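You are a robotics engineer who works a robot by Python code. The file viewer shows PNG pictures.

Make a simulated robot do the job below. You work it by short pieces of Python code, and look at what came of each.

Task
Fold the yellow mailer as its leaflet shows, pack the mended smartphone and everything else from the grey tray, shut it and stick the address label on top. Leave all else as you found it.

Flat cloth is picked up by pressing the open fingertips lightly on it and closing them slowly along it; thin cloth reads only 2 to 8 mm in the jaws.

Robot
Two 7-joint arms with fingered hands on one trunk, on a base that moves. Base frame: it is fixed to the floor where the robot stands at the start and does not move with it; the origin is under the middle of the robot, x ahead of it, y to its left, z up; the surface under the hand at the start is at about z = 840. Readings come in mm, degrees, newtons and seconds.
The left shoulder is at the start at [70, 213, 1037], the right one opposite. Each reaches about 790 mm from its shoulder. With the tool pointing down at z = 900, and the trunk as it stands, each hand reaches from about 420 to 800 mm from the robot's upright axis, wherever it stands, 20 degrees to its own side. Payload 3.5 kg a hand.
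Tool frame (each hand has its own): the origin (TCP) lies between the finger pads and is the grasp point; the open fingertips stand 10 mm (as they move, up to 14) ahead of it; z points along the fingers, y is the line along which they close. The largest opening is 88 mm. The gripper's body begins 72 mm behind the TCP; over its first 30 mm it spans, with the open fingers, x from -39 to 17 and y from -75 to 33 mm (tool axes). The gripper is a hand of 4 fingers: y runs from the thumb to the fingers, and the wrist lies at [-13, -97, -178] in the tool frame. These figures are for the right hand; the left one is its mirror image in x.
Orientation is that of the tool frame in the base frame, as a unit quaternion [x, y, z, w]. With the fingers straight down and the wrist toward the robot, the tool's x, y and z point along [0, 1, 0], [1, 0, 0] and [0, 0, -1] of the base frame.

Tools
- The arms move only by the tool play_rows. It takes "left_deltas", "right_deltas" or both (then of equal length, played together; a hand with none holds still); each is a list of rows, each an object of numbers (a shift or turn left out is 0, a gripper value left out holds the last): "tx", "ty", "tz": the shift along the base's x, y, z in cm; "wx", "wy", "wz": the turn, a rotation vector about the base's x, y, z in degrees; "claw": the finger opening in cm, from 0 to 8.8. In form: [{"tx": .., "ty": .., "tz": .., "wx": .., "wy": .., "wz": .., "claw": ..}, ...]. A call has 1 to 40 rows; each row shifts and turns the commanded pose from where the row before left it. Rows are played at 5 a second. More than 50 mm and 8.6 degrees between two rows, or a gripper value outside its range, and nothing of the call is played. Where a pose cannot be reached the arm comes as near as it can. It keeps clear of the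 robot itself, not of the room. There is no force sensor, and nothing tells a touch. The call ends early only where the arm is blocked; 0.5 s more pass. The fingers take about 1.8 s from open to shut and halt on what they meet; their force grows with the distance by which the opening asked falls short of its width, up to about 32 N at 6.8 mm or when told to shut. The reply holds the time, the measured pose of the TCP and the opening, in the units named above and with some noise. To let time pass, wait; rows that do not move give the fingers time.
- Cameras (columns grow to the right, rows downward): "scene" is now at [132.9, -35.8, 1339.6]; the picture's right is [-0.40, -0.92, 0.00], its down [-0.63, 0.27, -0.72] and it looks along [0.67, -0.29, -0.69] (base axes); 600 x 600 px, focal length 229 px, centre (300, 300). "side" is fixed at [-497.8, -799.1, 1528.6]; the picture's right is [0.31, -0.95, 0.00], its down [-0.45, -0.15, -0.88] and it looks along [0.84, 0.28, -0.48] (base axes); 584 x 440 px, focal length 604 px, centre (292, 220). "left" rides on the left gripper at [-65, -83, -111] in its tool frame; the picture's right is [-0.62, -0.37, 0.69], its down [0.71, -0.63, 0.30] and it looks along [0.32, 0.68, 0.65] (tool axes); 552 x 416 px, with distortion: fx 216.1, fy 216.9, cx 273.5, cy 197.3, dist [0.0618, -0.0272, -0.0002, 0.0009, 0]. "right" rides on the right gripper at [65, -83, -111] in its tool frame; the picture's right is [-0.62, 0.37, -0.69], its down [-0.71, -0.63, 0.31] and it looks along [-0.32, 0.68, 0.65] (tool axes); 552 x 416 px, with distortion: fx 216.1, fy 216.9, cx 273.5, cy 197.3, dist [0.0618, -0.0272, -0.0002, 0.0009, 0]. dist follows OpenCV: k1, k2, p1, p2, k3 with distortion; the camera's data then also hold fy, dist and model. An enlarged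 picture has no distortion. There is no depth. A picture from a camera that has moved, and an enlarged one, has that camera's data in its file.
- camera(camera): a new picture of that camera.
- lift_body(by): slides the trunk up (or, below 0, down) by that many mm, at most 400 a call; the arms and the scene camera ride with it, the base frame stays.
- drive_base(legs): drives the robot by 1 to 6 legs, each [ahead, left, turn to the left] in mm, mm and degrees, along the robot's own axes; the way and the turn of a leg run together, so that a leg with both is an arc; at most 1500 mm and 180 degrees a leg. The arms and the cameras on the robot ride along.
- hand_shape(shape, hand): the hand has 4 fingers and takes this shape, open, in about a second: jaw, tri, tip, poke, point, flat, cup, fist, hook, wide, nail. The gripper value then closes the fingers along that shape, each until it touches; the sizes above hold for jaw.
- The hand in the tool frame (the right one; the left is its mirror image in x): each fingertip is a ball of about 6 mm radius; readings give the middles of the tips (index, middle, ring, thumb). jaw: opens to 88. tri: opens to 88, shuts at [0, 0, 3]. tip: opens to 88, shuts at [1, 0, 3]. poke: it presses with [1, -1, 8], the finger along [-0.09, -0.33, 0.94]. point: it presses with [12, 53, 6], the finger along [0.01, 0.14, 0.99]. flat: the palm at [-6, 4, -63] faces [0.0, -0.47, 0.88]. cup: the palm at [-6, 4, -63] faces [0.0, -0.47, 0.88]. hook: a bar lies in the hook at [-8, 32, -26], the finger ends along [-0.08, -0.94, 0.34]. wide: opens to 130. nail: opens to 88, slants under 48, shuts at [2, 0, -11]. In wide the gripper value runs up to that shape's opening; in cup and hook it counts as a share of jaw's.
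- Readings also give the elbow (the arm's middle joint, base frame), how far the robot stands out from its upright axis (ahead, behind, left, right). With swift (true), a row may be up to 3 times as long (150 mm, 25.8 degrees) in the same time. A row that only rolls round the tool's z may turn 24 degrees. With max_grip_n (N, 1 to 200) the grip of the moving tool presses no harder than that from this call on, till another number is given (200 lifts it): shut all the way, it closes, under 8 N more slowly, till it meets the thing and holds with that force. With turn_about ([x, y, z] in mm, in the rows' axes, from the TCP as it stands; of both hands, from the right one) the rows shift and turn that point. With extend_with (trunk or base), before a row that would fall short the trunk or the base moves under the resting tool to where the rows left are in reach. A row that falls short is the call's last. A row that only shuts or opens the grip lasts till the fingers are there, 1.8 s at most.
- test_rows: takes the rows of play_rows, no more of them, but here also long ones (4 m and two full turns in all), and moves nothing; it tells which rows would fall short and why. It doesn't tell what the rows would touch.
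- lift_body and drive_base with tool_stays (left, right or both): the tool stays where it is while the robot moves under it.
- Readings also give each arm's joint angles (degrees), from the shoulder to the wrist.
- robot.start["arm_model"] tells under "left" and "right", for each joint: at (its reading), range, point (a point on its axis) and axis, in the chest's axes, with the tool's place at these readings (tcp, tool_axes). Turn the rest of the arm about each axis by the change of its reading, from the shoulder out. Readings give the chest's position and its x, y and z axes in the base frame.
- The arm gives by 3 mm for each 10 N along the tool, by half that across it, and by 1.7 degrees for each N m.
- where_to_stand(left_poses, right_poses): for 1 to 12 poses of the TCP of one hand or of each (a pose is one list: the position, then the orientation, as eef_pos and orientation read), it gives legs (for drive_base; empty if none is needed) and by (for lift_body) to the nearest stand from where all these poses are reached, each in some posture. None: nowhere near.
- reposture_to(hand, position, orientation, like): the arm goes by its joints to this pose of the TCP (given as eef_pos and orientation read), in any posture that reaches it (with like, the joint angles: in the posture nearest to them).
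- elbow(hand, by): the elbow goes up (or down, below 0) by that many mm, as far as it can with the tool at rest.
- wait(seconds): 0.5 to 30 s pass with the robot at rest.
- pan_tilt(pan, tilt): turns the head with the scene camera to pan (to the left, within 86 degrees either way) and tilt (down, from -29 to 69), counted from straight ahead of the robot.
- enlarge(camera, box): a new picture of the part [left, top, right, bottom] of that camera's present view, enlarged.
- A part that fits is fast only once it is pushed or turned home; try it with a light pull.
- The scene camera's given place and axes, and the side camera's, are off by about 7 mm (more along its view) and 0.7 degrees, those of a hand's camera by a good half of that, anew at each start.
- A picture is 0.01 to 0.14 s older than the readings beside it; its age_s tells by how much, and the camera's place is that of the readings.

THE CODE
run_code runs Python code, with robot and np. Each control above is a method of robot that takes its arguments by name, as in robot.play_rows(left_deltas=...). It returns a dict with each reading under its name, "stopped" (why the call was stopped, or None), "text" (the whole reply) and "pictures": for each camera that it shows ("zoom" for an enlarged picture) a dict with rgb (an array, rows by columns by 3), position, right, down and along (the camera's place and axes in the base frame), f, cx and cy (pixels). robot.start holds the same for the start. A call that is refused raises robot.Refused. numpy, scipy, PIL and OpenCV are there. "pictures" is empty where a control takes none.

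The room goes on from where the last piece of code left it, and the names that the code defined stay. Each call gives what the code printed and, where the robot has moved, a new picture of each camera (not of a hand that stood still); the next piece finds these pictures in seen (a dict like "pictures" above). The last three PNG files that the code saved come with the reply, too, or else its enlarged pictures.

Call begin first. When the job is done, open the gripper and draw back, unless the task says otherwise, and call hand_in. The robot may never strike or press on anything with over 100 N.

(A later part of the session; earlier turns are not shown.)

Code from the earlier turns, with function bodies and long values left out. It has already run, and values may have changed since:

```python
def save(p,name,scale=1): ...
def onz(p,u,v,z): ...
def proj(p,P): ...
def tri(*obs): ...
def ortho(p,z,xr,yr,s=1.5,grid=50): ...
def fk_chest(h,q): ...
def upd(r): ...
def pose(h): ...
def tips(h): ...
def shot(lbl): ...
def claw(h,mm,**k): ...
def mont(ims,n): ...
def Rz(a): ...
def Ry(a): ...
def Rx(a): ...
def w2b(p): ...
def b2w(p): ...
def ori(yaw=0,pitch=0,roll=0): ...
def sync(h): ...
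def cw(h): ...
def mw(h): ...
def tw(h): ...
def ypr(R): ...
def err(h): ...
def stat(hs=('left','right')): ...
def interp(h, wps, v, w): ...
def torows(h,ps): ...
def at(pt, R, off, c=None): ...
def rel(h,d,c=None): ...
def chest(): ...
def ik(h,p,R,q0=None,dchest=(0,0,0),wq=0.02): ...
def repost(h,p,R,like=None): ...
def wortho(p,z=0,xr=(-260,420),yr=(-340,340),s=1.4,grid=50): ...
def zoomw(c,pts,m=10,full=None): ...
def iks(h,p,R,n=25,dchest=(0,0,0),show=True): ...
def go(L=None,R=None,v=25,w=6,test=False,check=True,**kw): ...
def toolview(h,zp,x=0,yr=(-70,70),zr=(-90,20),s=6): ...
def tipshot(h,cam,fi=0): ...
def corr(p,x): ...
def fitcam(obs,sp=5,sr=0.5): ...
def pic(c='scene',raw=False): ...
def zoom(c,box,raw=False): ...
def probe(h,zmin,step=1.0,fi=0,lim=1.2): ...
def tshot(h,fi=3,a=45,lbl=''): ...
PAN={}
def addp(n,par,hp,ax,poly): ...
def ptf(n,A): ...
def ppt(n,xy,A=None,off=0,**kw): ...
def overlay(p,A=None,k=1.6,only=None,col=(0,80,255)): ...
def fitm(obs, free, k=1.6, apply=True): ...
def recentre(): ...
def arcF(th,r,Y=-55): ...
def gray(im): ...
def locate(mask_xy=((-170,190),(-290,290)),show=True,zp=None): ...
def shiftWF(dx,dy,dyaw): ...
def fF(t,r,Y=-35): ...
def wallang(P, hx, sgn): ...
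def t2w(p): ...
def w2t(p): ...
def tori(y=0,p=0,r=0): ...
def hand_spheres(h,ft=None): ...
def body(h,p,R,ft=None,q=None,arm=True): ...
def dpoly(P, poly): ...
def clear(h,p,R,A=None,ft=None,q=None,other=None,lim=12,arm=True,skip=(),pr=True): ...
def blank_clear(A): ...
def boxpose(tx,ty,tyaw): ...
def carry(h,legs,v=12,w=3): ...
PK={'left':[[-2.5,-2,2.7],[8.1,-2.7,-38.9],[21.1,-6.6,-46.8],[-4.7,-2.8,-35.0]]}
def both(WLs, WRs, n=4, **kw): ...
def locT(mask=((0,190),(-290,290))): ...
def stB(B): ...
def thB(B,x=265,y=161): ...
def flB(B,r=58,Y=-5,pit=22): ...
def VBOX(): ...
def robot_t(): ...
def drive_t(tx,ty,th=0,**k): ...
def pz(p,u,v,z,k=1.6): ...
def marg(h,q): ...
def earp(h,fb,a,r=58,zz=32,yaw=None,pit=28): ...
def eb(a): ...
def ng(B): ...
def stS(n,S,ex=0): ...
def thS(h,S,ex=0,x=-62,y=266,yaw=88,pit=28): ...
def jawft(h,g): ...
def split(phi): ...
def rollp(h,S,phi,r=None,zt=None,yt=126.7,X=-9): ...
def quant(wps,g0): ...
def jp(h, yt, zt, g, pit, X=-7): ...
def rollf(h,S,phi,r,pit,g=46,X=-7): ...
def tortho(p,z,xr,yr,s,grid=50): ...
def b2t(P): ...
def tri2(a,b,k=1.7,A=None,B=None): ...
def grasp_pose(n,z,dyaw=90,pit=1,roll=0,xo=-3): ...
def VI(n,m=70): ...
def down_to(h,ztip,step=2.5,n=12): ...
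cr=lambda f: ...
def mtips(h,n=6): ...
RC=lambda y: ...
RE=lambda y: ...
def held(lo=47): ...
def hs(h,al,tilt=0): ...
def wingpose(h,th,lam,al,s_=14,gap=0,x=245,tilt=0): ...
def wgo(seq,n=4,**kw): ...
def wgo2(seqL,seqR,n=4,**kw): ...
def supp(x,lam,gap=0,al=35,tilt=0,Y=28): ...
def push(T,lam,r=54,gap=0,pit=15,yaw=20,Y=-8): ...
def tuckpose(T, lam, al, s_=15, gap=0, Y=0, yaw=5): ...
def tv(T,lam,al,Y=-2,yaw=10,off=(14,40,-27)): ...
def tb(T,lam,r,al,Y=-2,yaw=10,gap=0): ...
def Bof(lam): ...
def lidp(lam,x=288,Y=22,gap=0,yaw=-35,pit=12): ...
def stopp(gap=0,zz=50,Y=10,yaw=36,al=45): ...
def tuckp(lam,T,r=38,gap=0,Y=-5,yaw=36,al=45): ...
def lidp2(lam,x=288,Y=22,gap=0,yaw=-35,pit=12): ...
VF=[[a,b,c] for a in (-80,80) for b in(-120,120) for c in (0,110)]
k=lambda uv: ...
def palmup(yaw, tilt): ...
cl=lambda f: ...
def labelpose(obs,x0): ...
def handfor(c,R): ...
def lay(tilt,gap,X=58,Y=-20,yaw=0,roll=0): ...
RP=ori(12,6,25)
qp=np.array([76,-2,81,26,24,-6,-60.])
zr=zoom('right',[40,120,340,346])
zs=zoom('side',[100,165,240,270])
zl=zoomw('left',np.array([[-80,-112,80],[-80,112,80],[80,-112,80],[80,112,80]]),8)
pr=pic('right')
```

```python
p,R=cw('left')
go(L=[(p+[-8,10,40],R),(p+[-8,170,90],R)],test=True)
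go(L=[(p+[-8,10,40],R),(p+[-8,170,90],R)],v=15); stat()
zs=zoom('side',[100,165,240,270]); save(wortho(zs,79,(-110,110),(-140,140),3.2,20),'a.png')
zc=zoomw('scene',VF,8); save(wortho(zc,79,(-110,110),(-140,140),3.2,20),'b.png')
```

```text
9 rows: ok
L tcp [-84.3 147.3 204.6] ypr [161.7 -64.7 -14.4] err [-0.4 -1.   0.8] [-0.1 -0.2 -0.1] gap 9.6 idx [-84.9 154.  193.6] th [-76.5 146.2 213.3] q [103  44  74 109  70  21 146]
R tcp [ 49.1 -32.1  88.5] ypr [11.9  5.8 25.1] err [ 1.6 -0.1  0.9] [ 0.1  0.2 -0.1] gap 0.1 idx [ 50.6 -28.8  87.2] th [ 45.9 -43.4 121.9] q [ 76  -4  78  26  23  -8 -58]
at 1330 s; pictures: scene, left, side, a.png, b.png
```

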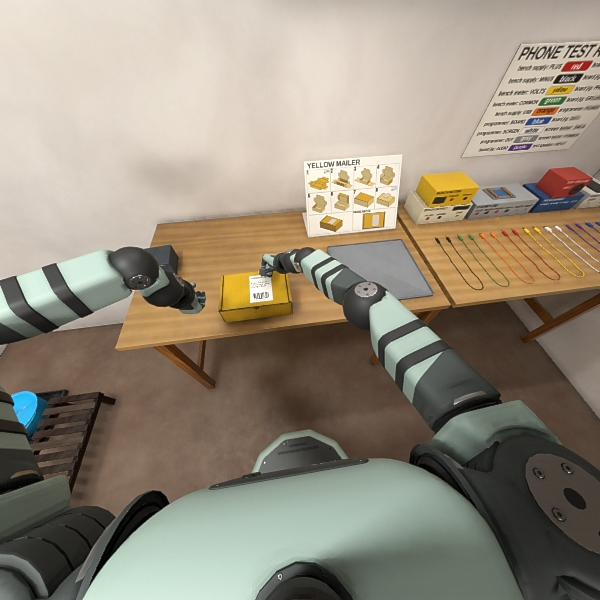

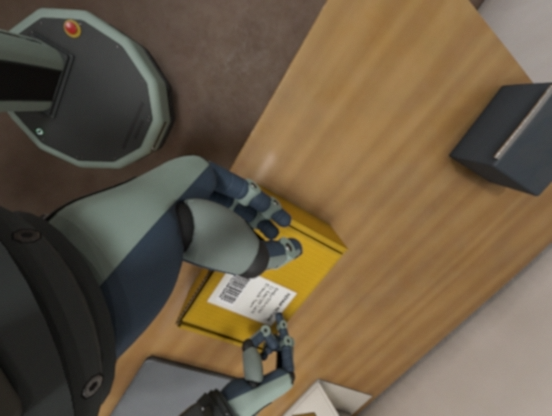

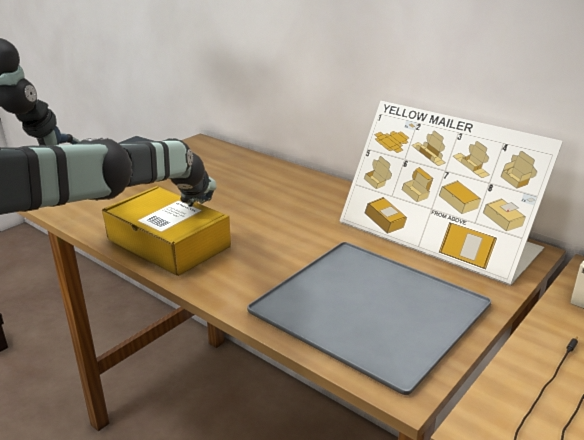

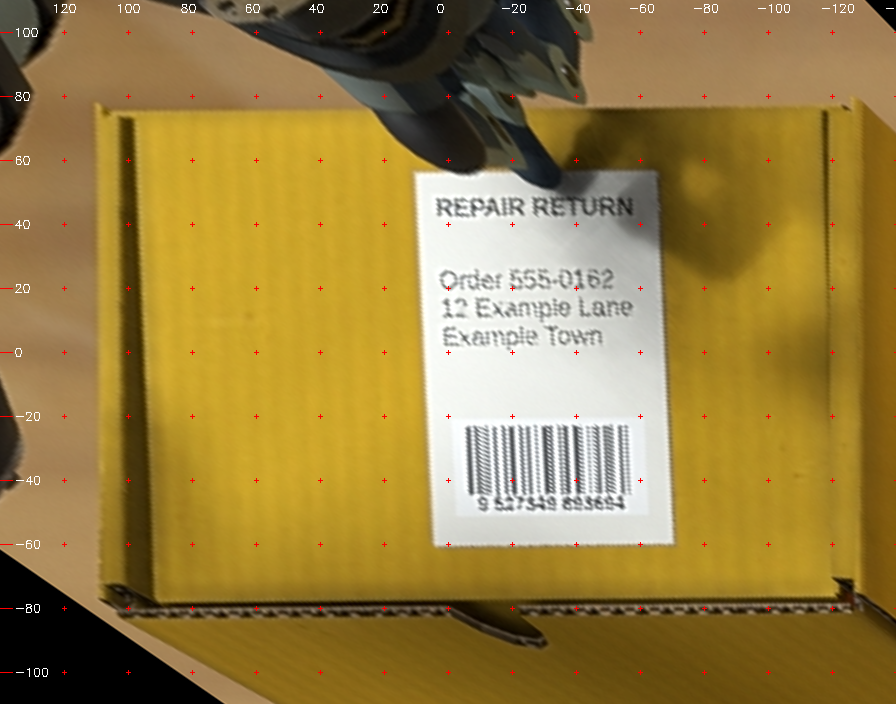

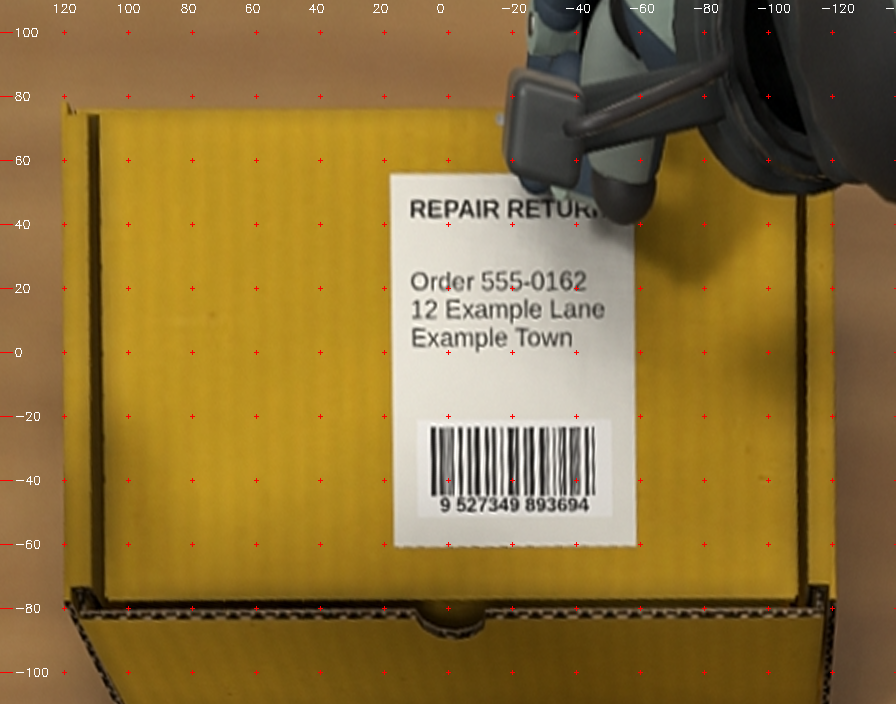

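```python
go(R=[rel('right',(0,0,22))],v=6)
RQ=ori(10,12,5)
PTS=[(-2,-21),(42,-21),(44,6),(44,-47),(20,-21),(20,6),(20,-47),(-2,6),(-2,-47),(-25,-21),(-25,6),(-25,-47),(-48,-21),(-48,6),(-48,-47)]
for x,y in [(44,6),(44,-47),(-48,6),(-48,-47)]:
    p=at((x,y,82),RQ,PK['right'][0])[0]; clear('right',p,RQ,ft=PK['right'],q=qp,other=cw('left'),lim=5,skip=tuple(PAN))
go(R=[at((-2,-21,100),RQ,PK['right'][0])],v=10,w=4); stat()
def tipw(h='right'):
    p,R=mw(h); return p+R@np.array(PK[h][0])
for z in (88,86,84,82,80):
    go(R=[at((-2,-21,z),RQ,PK['right'][0])],v=3,check=False); print(z,tipw().round(1),err('right')[0].round(1))
zs=zoom('side',[100,165,240,270]); save(zs['rgb'],'c.png',1.6)
```

```text
[46.  4. 85.] ik0 [ 76 -16  73  21  28  14 -61] []
[ 46. -49.  85.] ik0 [ 79  -1  73  43  27  20 -59] []
[-46.   4.  85.] ik0 [ 80   2  75  70  35  41 -46] []
[-46. -49.  85.] ik0 [ 81  12  74  79  33  41 -48] []
L tcp [-84.2 147.1 204.8] ypr [161.8 -64.6 -14.3] err [-0.3 -1.2  1. ] [-0.1 -0.  -0.2] gap 9.6 idx [-84.9 153.8 193.8] th [-76.4 146.  213.5] q [103  44  74 109  70  21 146]
R tcp [ -1.4 -23.2 102.4] ypr [ 9.8 12.1  5.1] err [-1.3  0.2 -0.4] [ 0.1 -0.1 -0.2] gap 0.1 idx [  0.  -21.   99.8] th [-11.  -23.1 136.5] q [ 83   3  74  62  33  32 -49]
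88 [ -2.9 -21.   87.6] [-0.9  0.  -0.4]
86 [ -3.  -19.4  86.2] [-1.   1.6  0.2]
84 [ -3.2 -20.2  85.2] [-1.2  0.8  1.2]
82 [ -3.  -20.2  84.8] [-1.   0.8  2.8]
80 [ -1.8 -20.4  82.3] [0.2 0.6 2.3]
at 1337 s; pictures: scene, right, side, c.png
```

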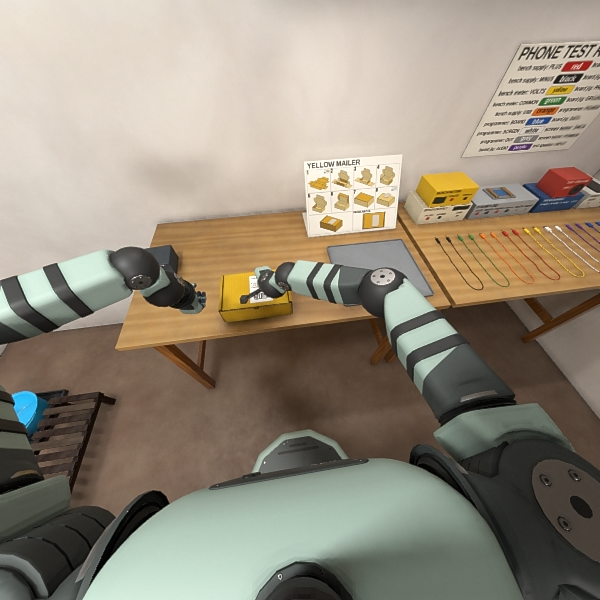

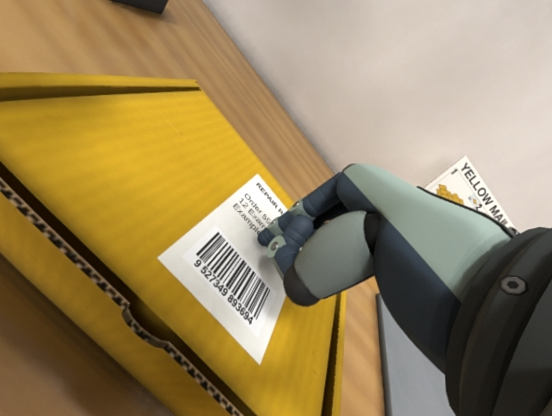

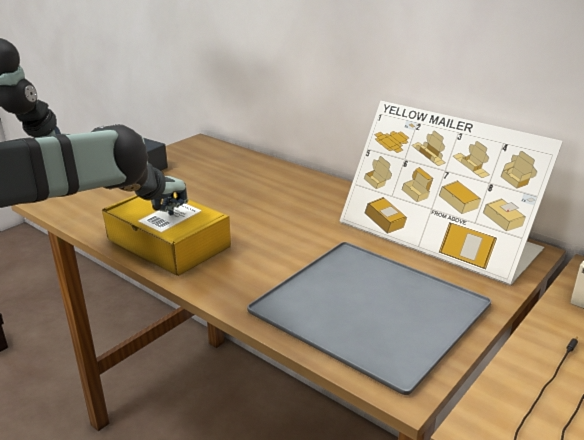

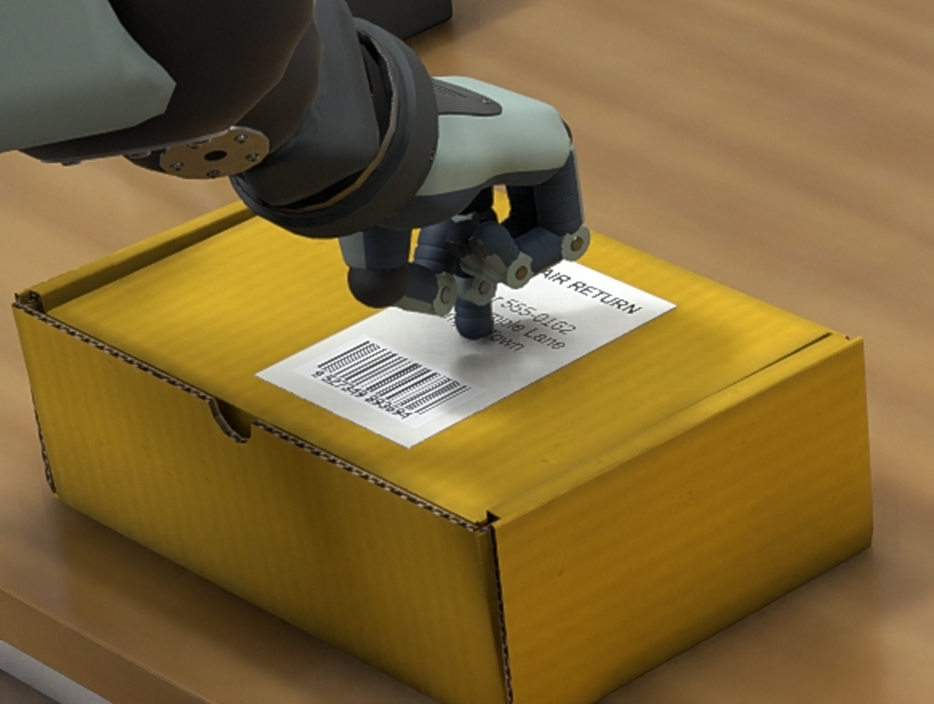

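```python
upd(robot.wait(seconds=1.5)); print(tipw().round(1),err('right')[0].round(1))
go(R=[at((-2,-21,98),RQ,PK['right'][0])],v=5,check=False)
zs=zoom('side',[100,165,240,270]); save(zs['rgb'],'c.png',1.6)
def press(x,y,z,hold=1.0,up=97):
    go(R=[at((x,y,up),RQ,PK['right'][0])],v=12,check=False)
    go(R=[at((x,y,89),RQ,PK['right'][0])],v=5,check=False)
    go(R=[at((x,y,z),RQ,PK['right'][0])],v=2.5,check=False)
    upd(robot.wait(seconds=hold)); print((x,y,z),tipw().round(1),err('right')[0].round(1))
    go(R=[at((x,y,up),RQ,PK['right'][0])],v=6,check=False)
for x,y in [(43,-21),(43,6),(43,-47)]: press(x,y,81)
zs=zoom('side',[100,165,240,270]); save(zs['rgb'],'b.png',1.6)
```

```text
[ -1.8 -20.4  82.3] [0.2 0.6 2.3]
(43, -21, 81) [ 42.6 -19.   84.8] [-0.4  2.   3.8]
(43, 6, 81) [41.1  8.5 84.5] [-1.9  2.5  3.5]
(43, -47, 81) [ 42.9 -45.8  84. ] [-0.1  1.1  3. ]
at 1357 s; pictures: scene, right, side, c.png, b.png
```

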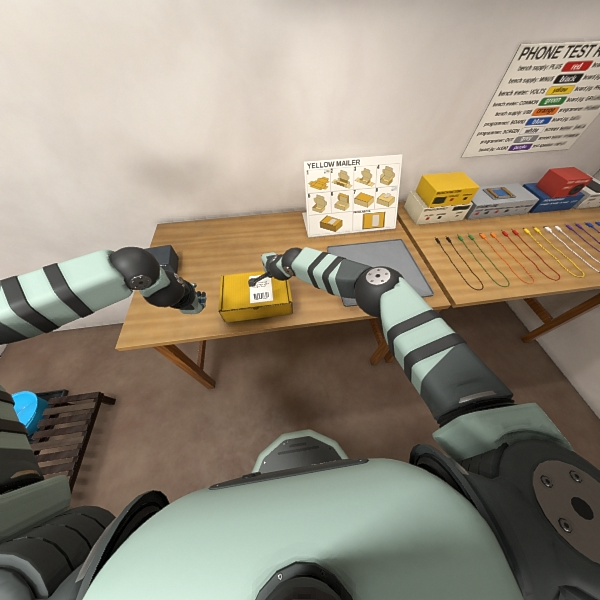

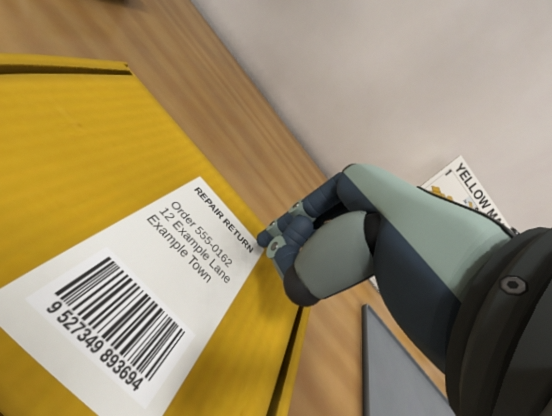

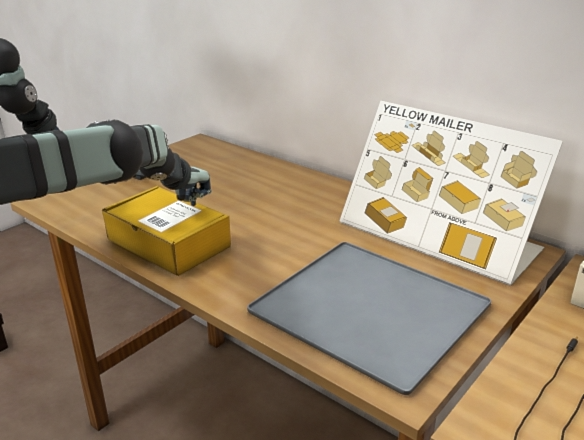

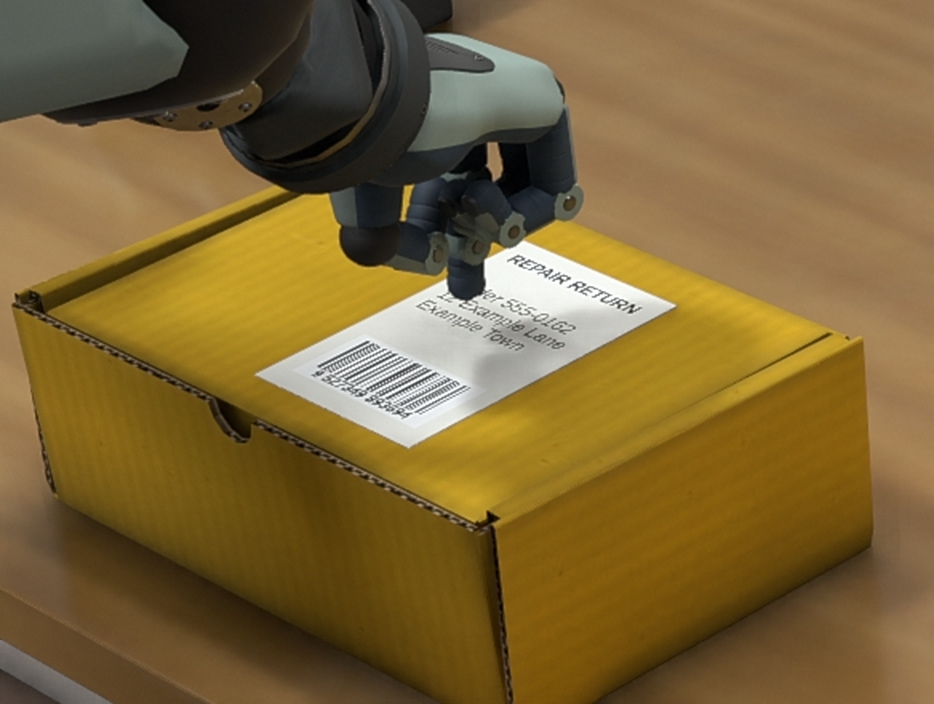

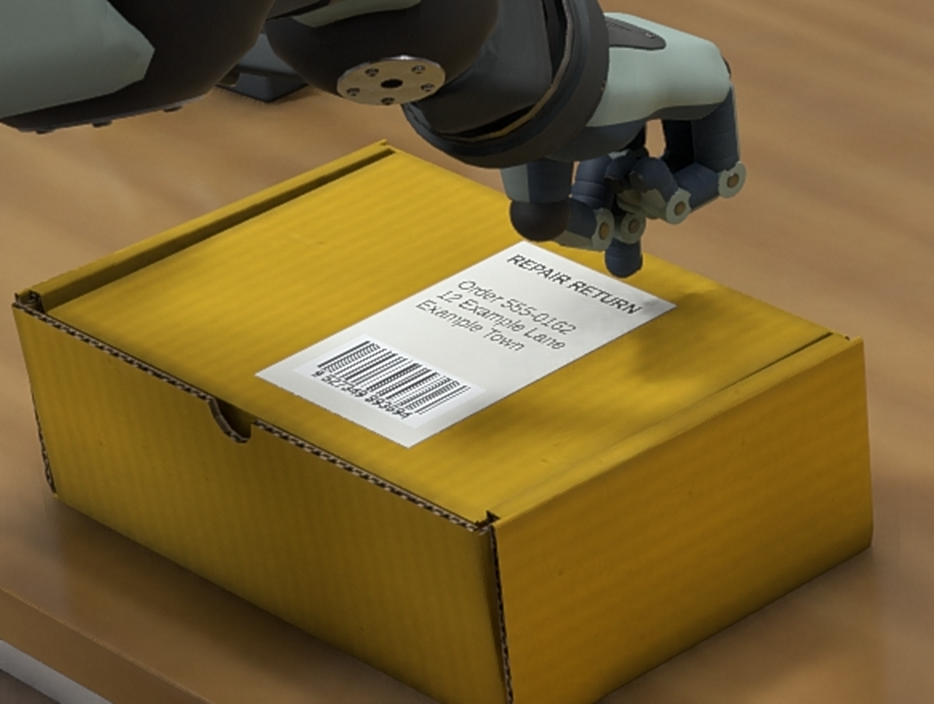

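```python
for x,y,z in [(20,-47,80),(20,-21,80),(20,6,80),(-2,6,79.5),(-2,-47,79.5),(-25,-21,78.8)]: press(x,y,z,0.8)
zs=zoom('side',[100,165,240,270]); save(zs['rgb'],'b.png',1.6)
```

```text
(20, -47, 80) [ 18.  -45.9  84.8] [-2.   1.1  4.8]
(20, -21, 80) [ 19.3 -19.8  83.8] [-0.7  1.2  3.8]
(20, 6, 80) [19.2  8.3 84.8] [-0.8  2.3  4.8]
(-2, 6, 79.5) [-3.2  7.8 83.2] [-1.2  1.7  3.7]
(-2, -47, 79.5) [ -1.9 -46.8  83.3] [0.1 0.2 3.8]
(-25, -21, 78.8) [-24.7 -19.4  82.8] [0.3 1.6 4. ]
at 1388 s; pictures: scene, right, side, b.png
```

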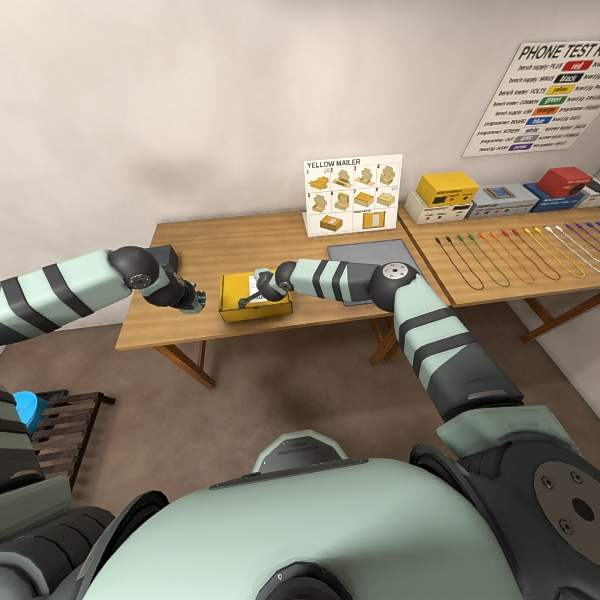

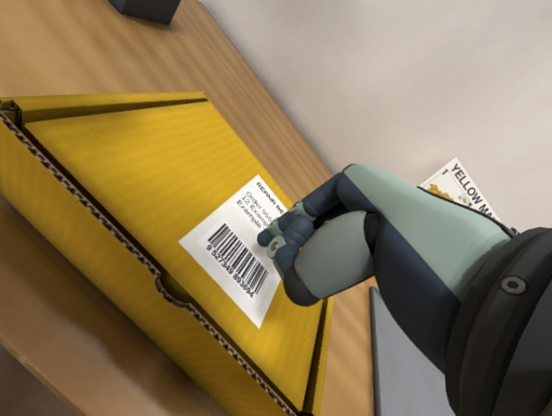

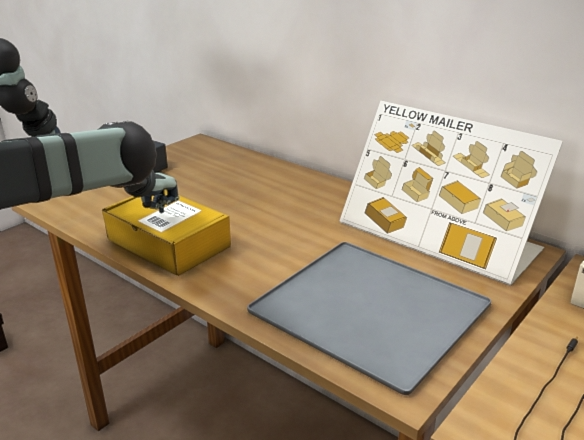

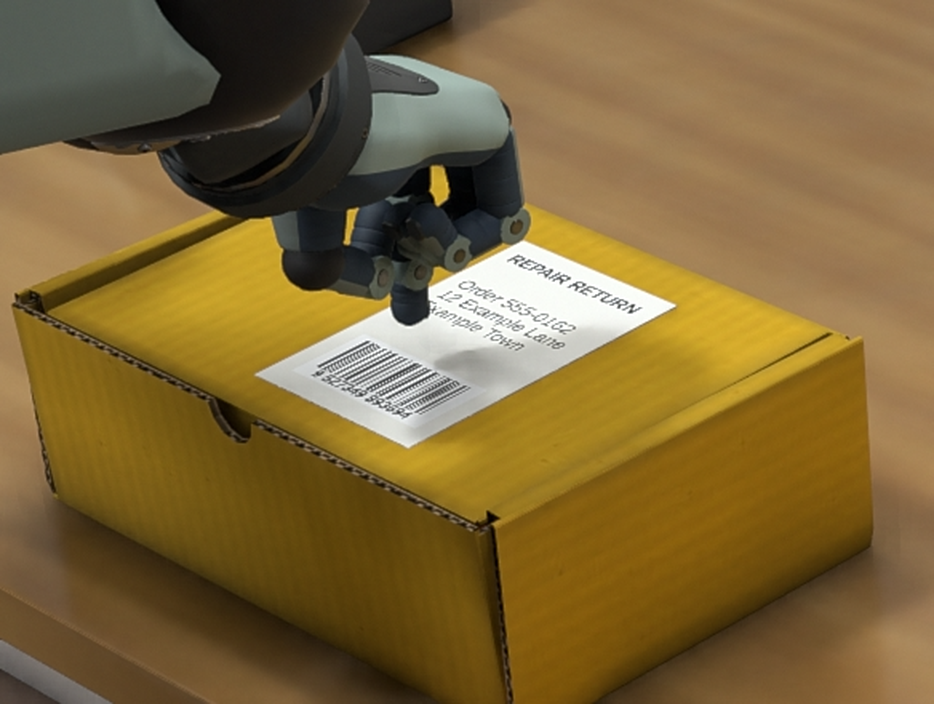

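```python
for x,y,z in [(-25,6,79),(-25,-47,79),(-48,-47,78.2),(-48,-21,78.2),(-48,6,78.2)]: press(x,y,z,0.8)
press(-2,-21,78.8,2.5)
go(R=[at((-30,-21,150),RQ,PK['right'][0])],v=10)
zs=zoom('side',[100,165,240,270]); save(zs['rgb'],'b.png',1.6)
zr=zoomw('right',VF,8); save(zr['rgb'],'a.png',1.6)
```

```text
(-25, 6, 79) [-25.1   7.6  82.2] [-0.1  1.5  3.2]
(-25, -47, 79) [-25.6 -45.9  83.4] [-0.6  1.1  4.4]
(-48, -47, 78.2) [-48.1 -47.1  81.6] [-0.1 -0.2  3.4]
(-48, -21, 78.2) [-48.3 -19.5  81.5] [-0.3  1.4  3.3]
(-48, 6, 78.2) [-48.1   7.1  82.3] [-0.1  1.1  4.1]
(-2, -21, 78.8) [ -1.2 -19.5  83.1] [0.8 1.5 4.3]
at 1423 s; pictures: scene, right, side, b.png, a.png
```

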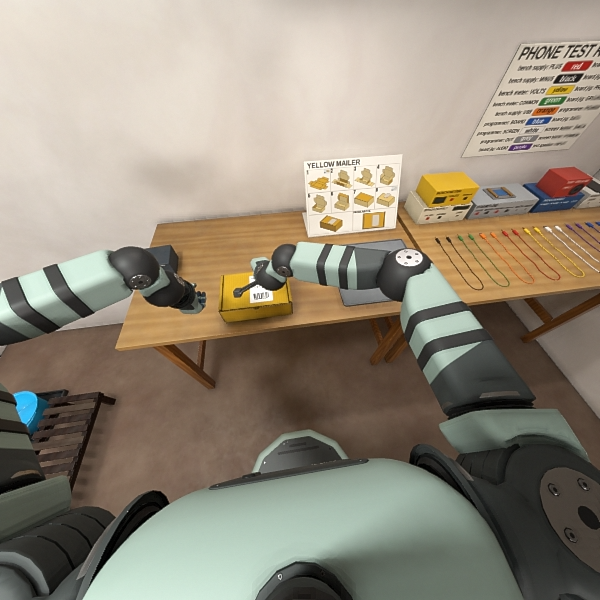

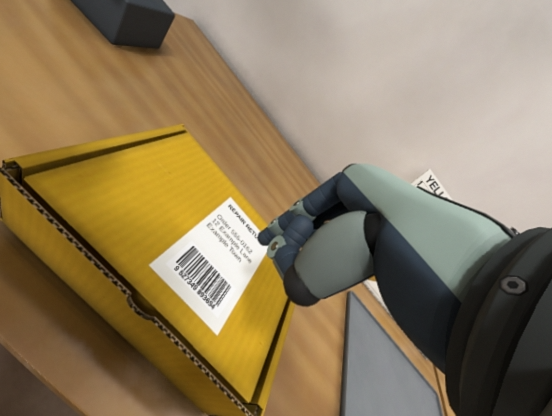

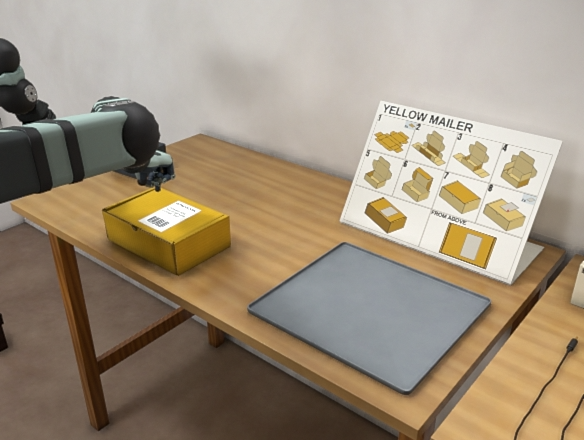

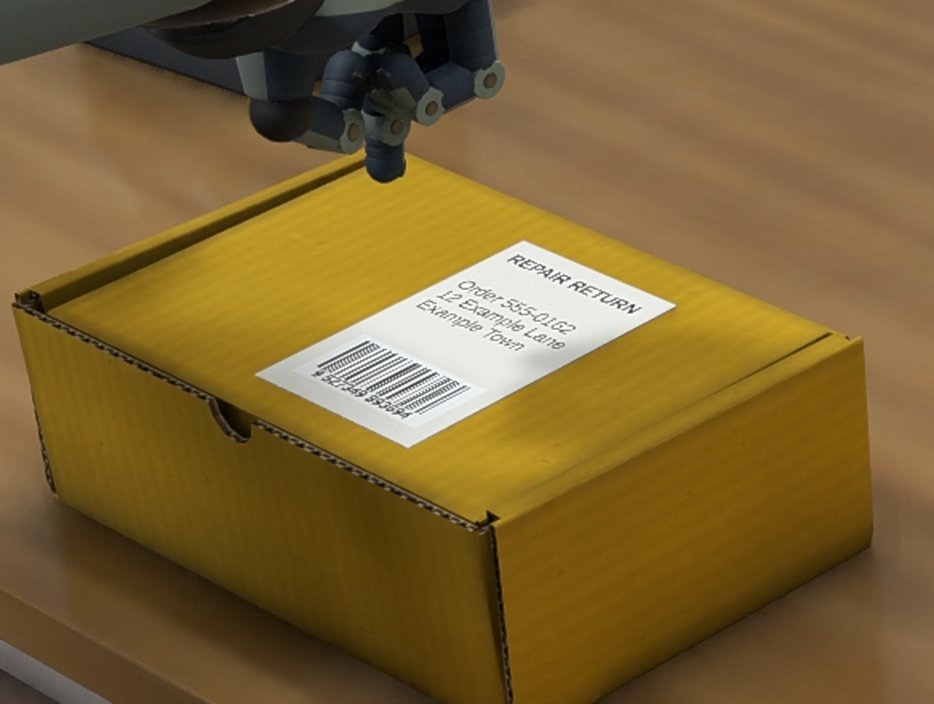

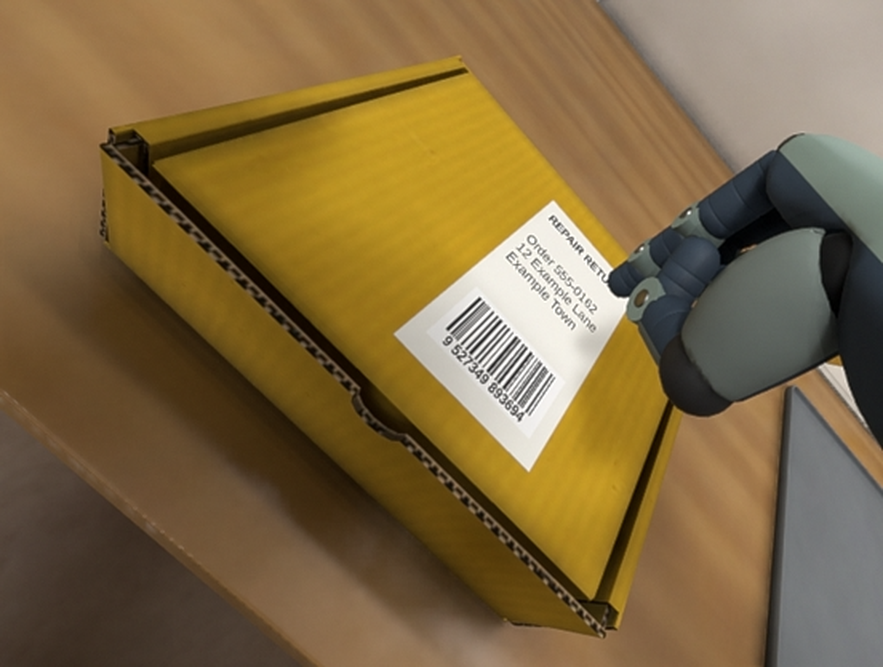

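```python
z0=zoom('side',[100,165,240,270])
go(R=[at((20,-47,92),RQ,PK['right'][0])],v=10,check=False)
go(R=[at((20,-47,83.3),RQ,PK['right'][0])],v=2.5,check=False); print(tipw().round(1),err('right')[0].round(1))
go(R=[at((31,-47,83.6),RQ,PK['right'][0])],v=1.5,check=False); print(tipw().round(1),err('right')[0].round(1))
go(R=[at((31,-47,95),RQ,PK['right'][0])],v=4,check=False)
go(R=[at((-30,-21,150),RQ,PK['right'][0])],v=10)
z1=zoom('side',[100,165,240,270])
save(z1['rgb'],'b.png',1.6)
d=np.clip(128+2*(z1['rgb'].astype(int)-z0['rgb'].astype(int)),0,255).astype(np.uint8); save(d,'a.png',1.6)
```

```text
[ 19.  -46.2  84.8] [-1.   0.8  1.5]
[ 29.8 -47.   84.9] [-1.2 -0.1  1.3]
at 1432 s; pictures: scene, side, b.png, a.png
```

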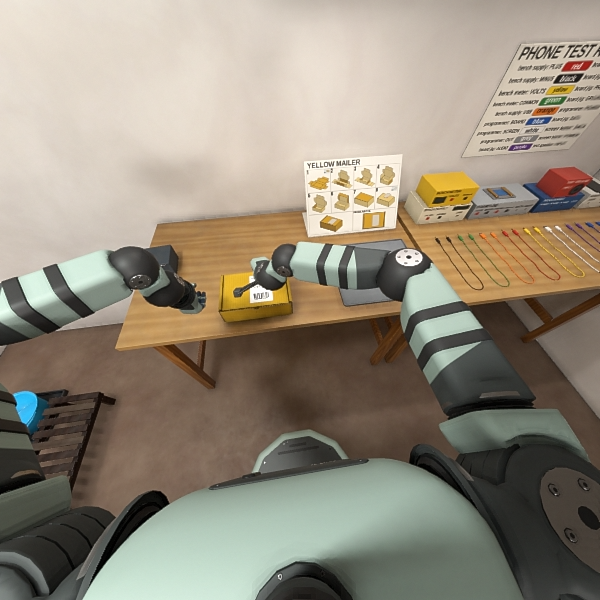

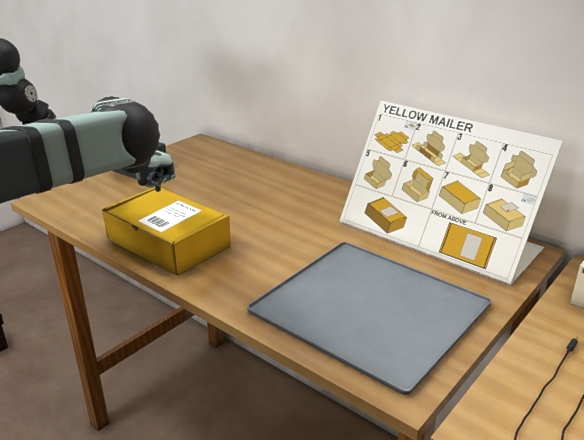

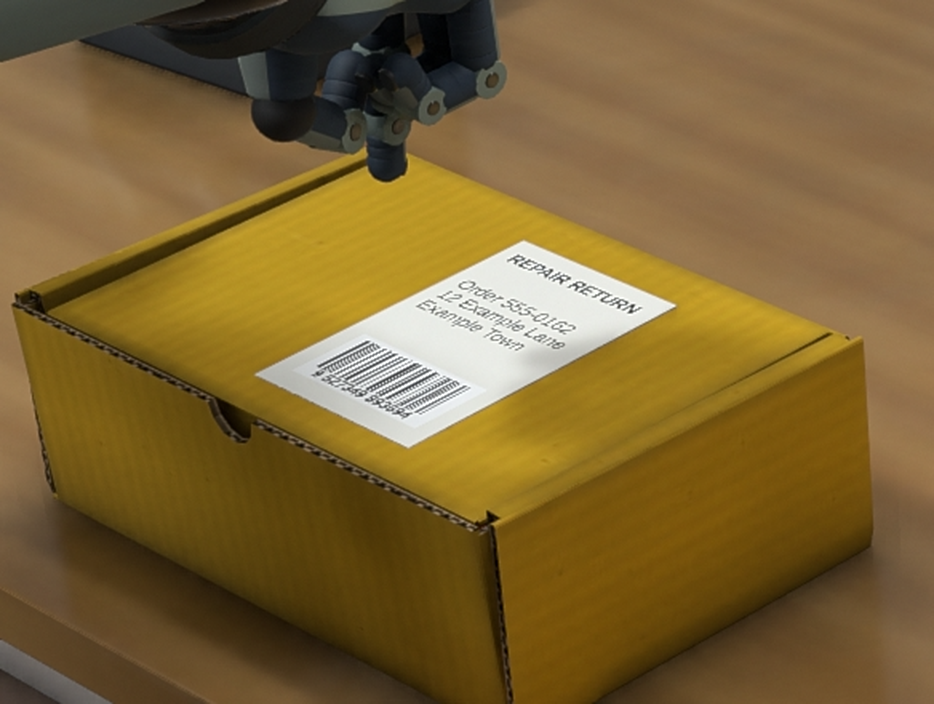

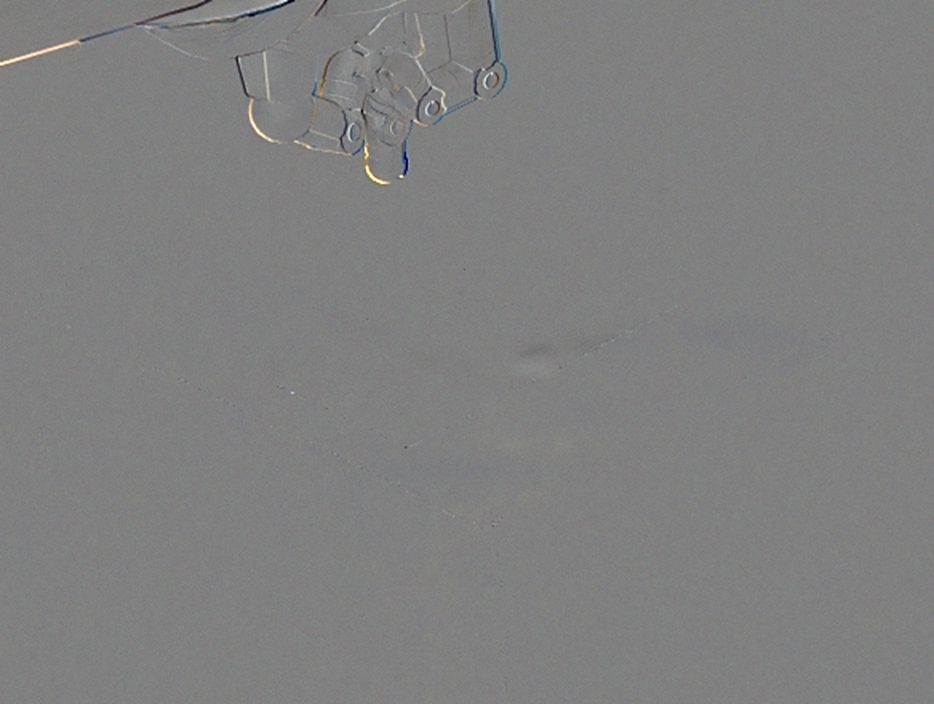

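```python
p,R=cw('right'); tr=[(p+[-20,-120,90],R),(np.array([-110,-330,300.]),ori(25,25,0))]
pl,Rl=cw('left'); tl=[(pl+[0,50,80],Rl),(pl+[-20,130,120],Rl)]
ok=go(L=tl,R=tr,test=True)
if ok:
    go(L=tl,R=tr,v=20)
    upd(robot.hand_shape(shape='jaw',hand='right')); sync('right')
    upd(robot.play_rows(left_deltas=[{'claw':8.8}],right_deltas=[{'claw':8.8}],max_grip_n=200))
    upd(robot.wait(seconds=5)); stat()
    ps=pic('side'); save(ps['rgb'],'a.png',1.6); save(robot.start['pictures']['side']['rgb'],'b.png',1.6)
    zc=zoomw('scene',VF,10); save(zc['rgb'],'c.png',1.5)
```

```text
16 rows: ok
L tcp [-103.3  276.6  324.7] ypr [161.9 -64.7 -14.2] err [ 0.6 -1.7  0.9] [-0.2 -0.1 -0.2] gap 82.3 idx [-121.2  288.   279.3] th [-82.4 270.1 369.4] q [137  61  55 108  71   0 127]
R tcp [-110.  -328.2  299.6] ypr [25.  24.9  0.2] err [0. 0. 0.] [0. 0. 0.] gap 82.1 idx [ -71.4 -304.7  317.5] th [-150.4 -346.2  277.9] q [100  78  86 120  34  12 -78]
at 1448 s; pictures: scene, right, left, side, a.png, b.png, c.png
```

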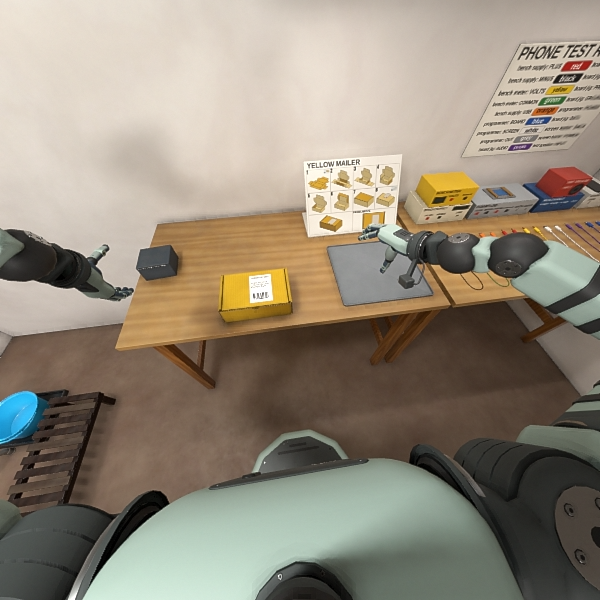

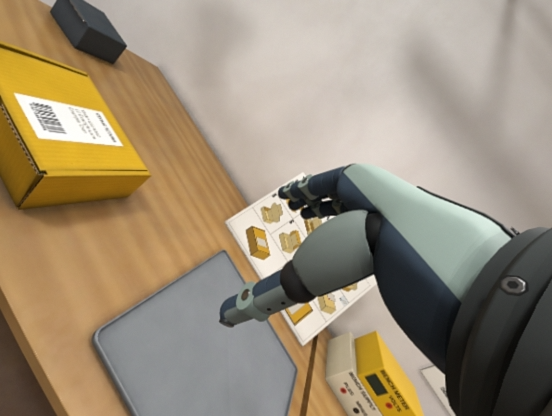

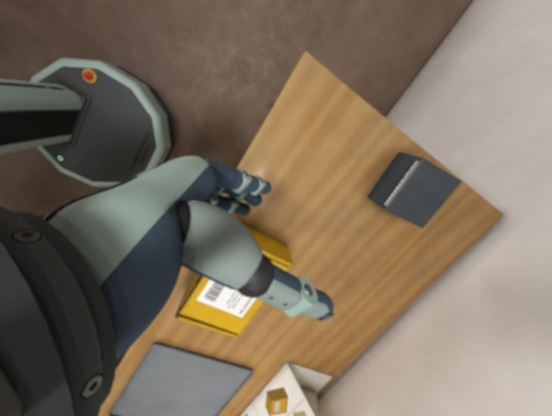

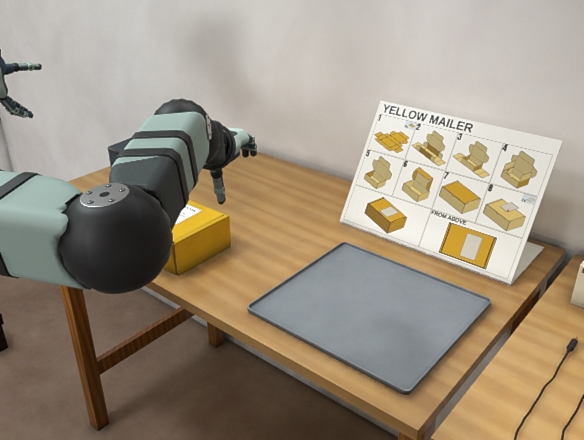

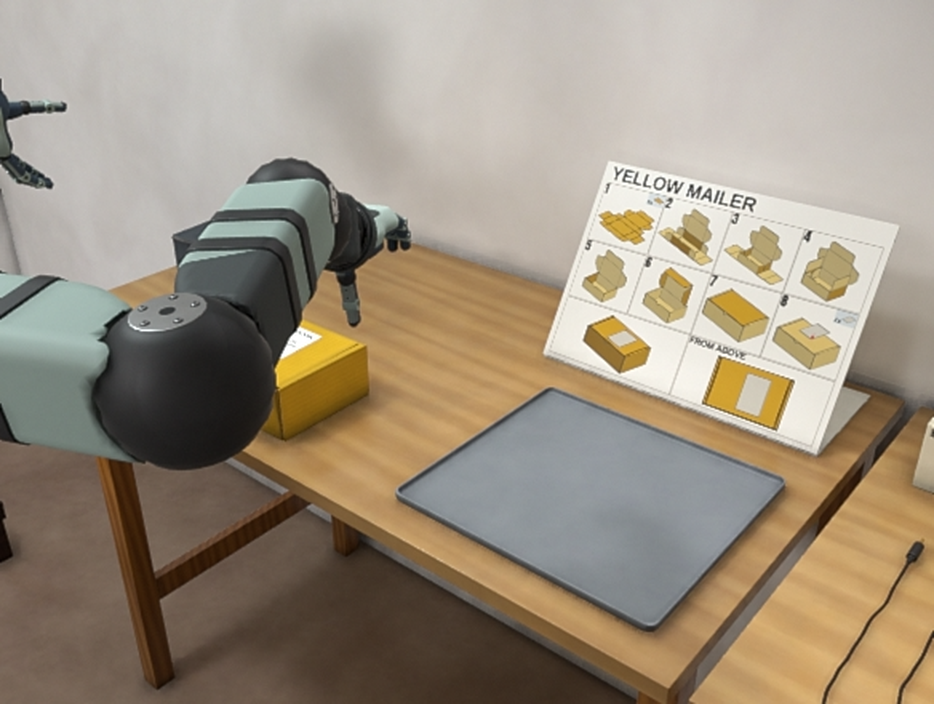

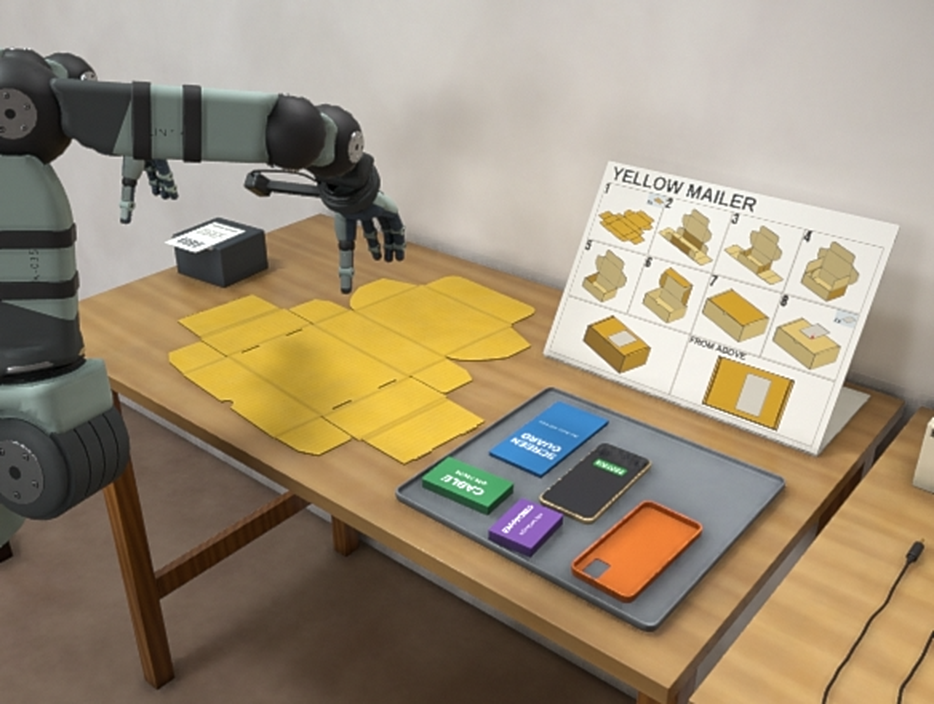

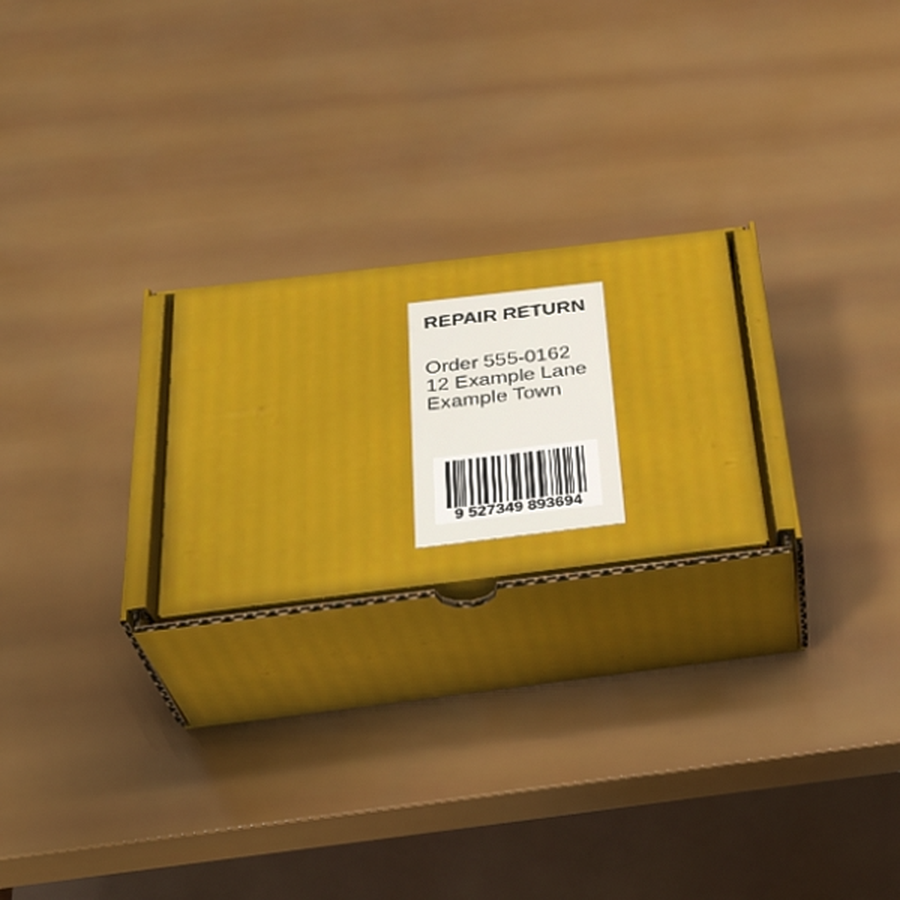

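Request:
hand_in()

```text
Handed in.
```

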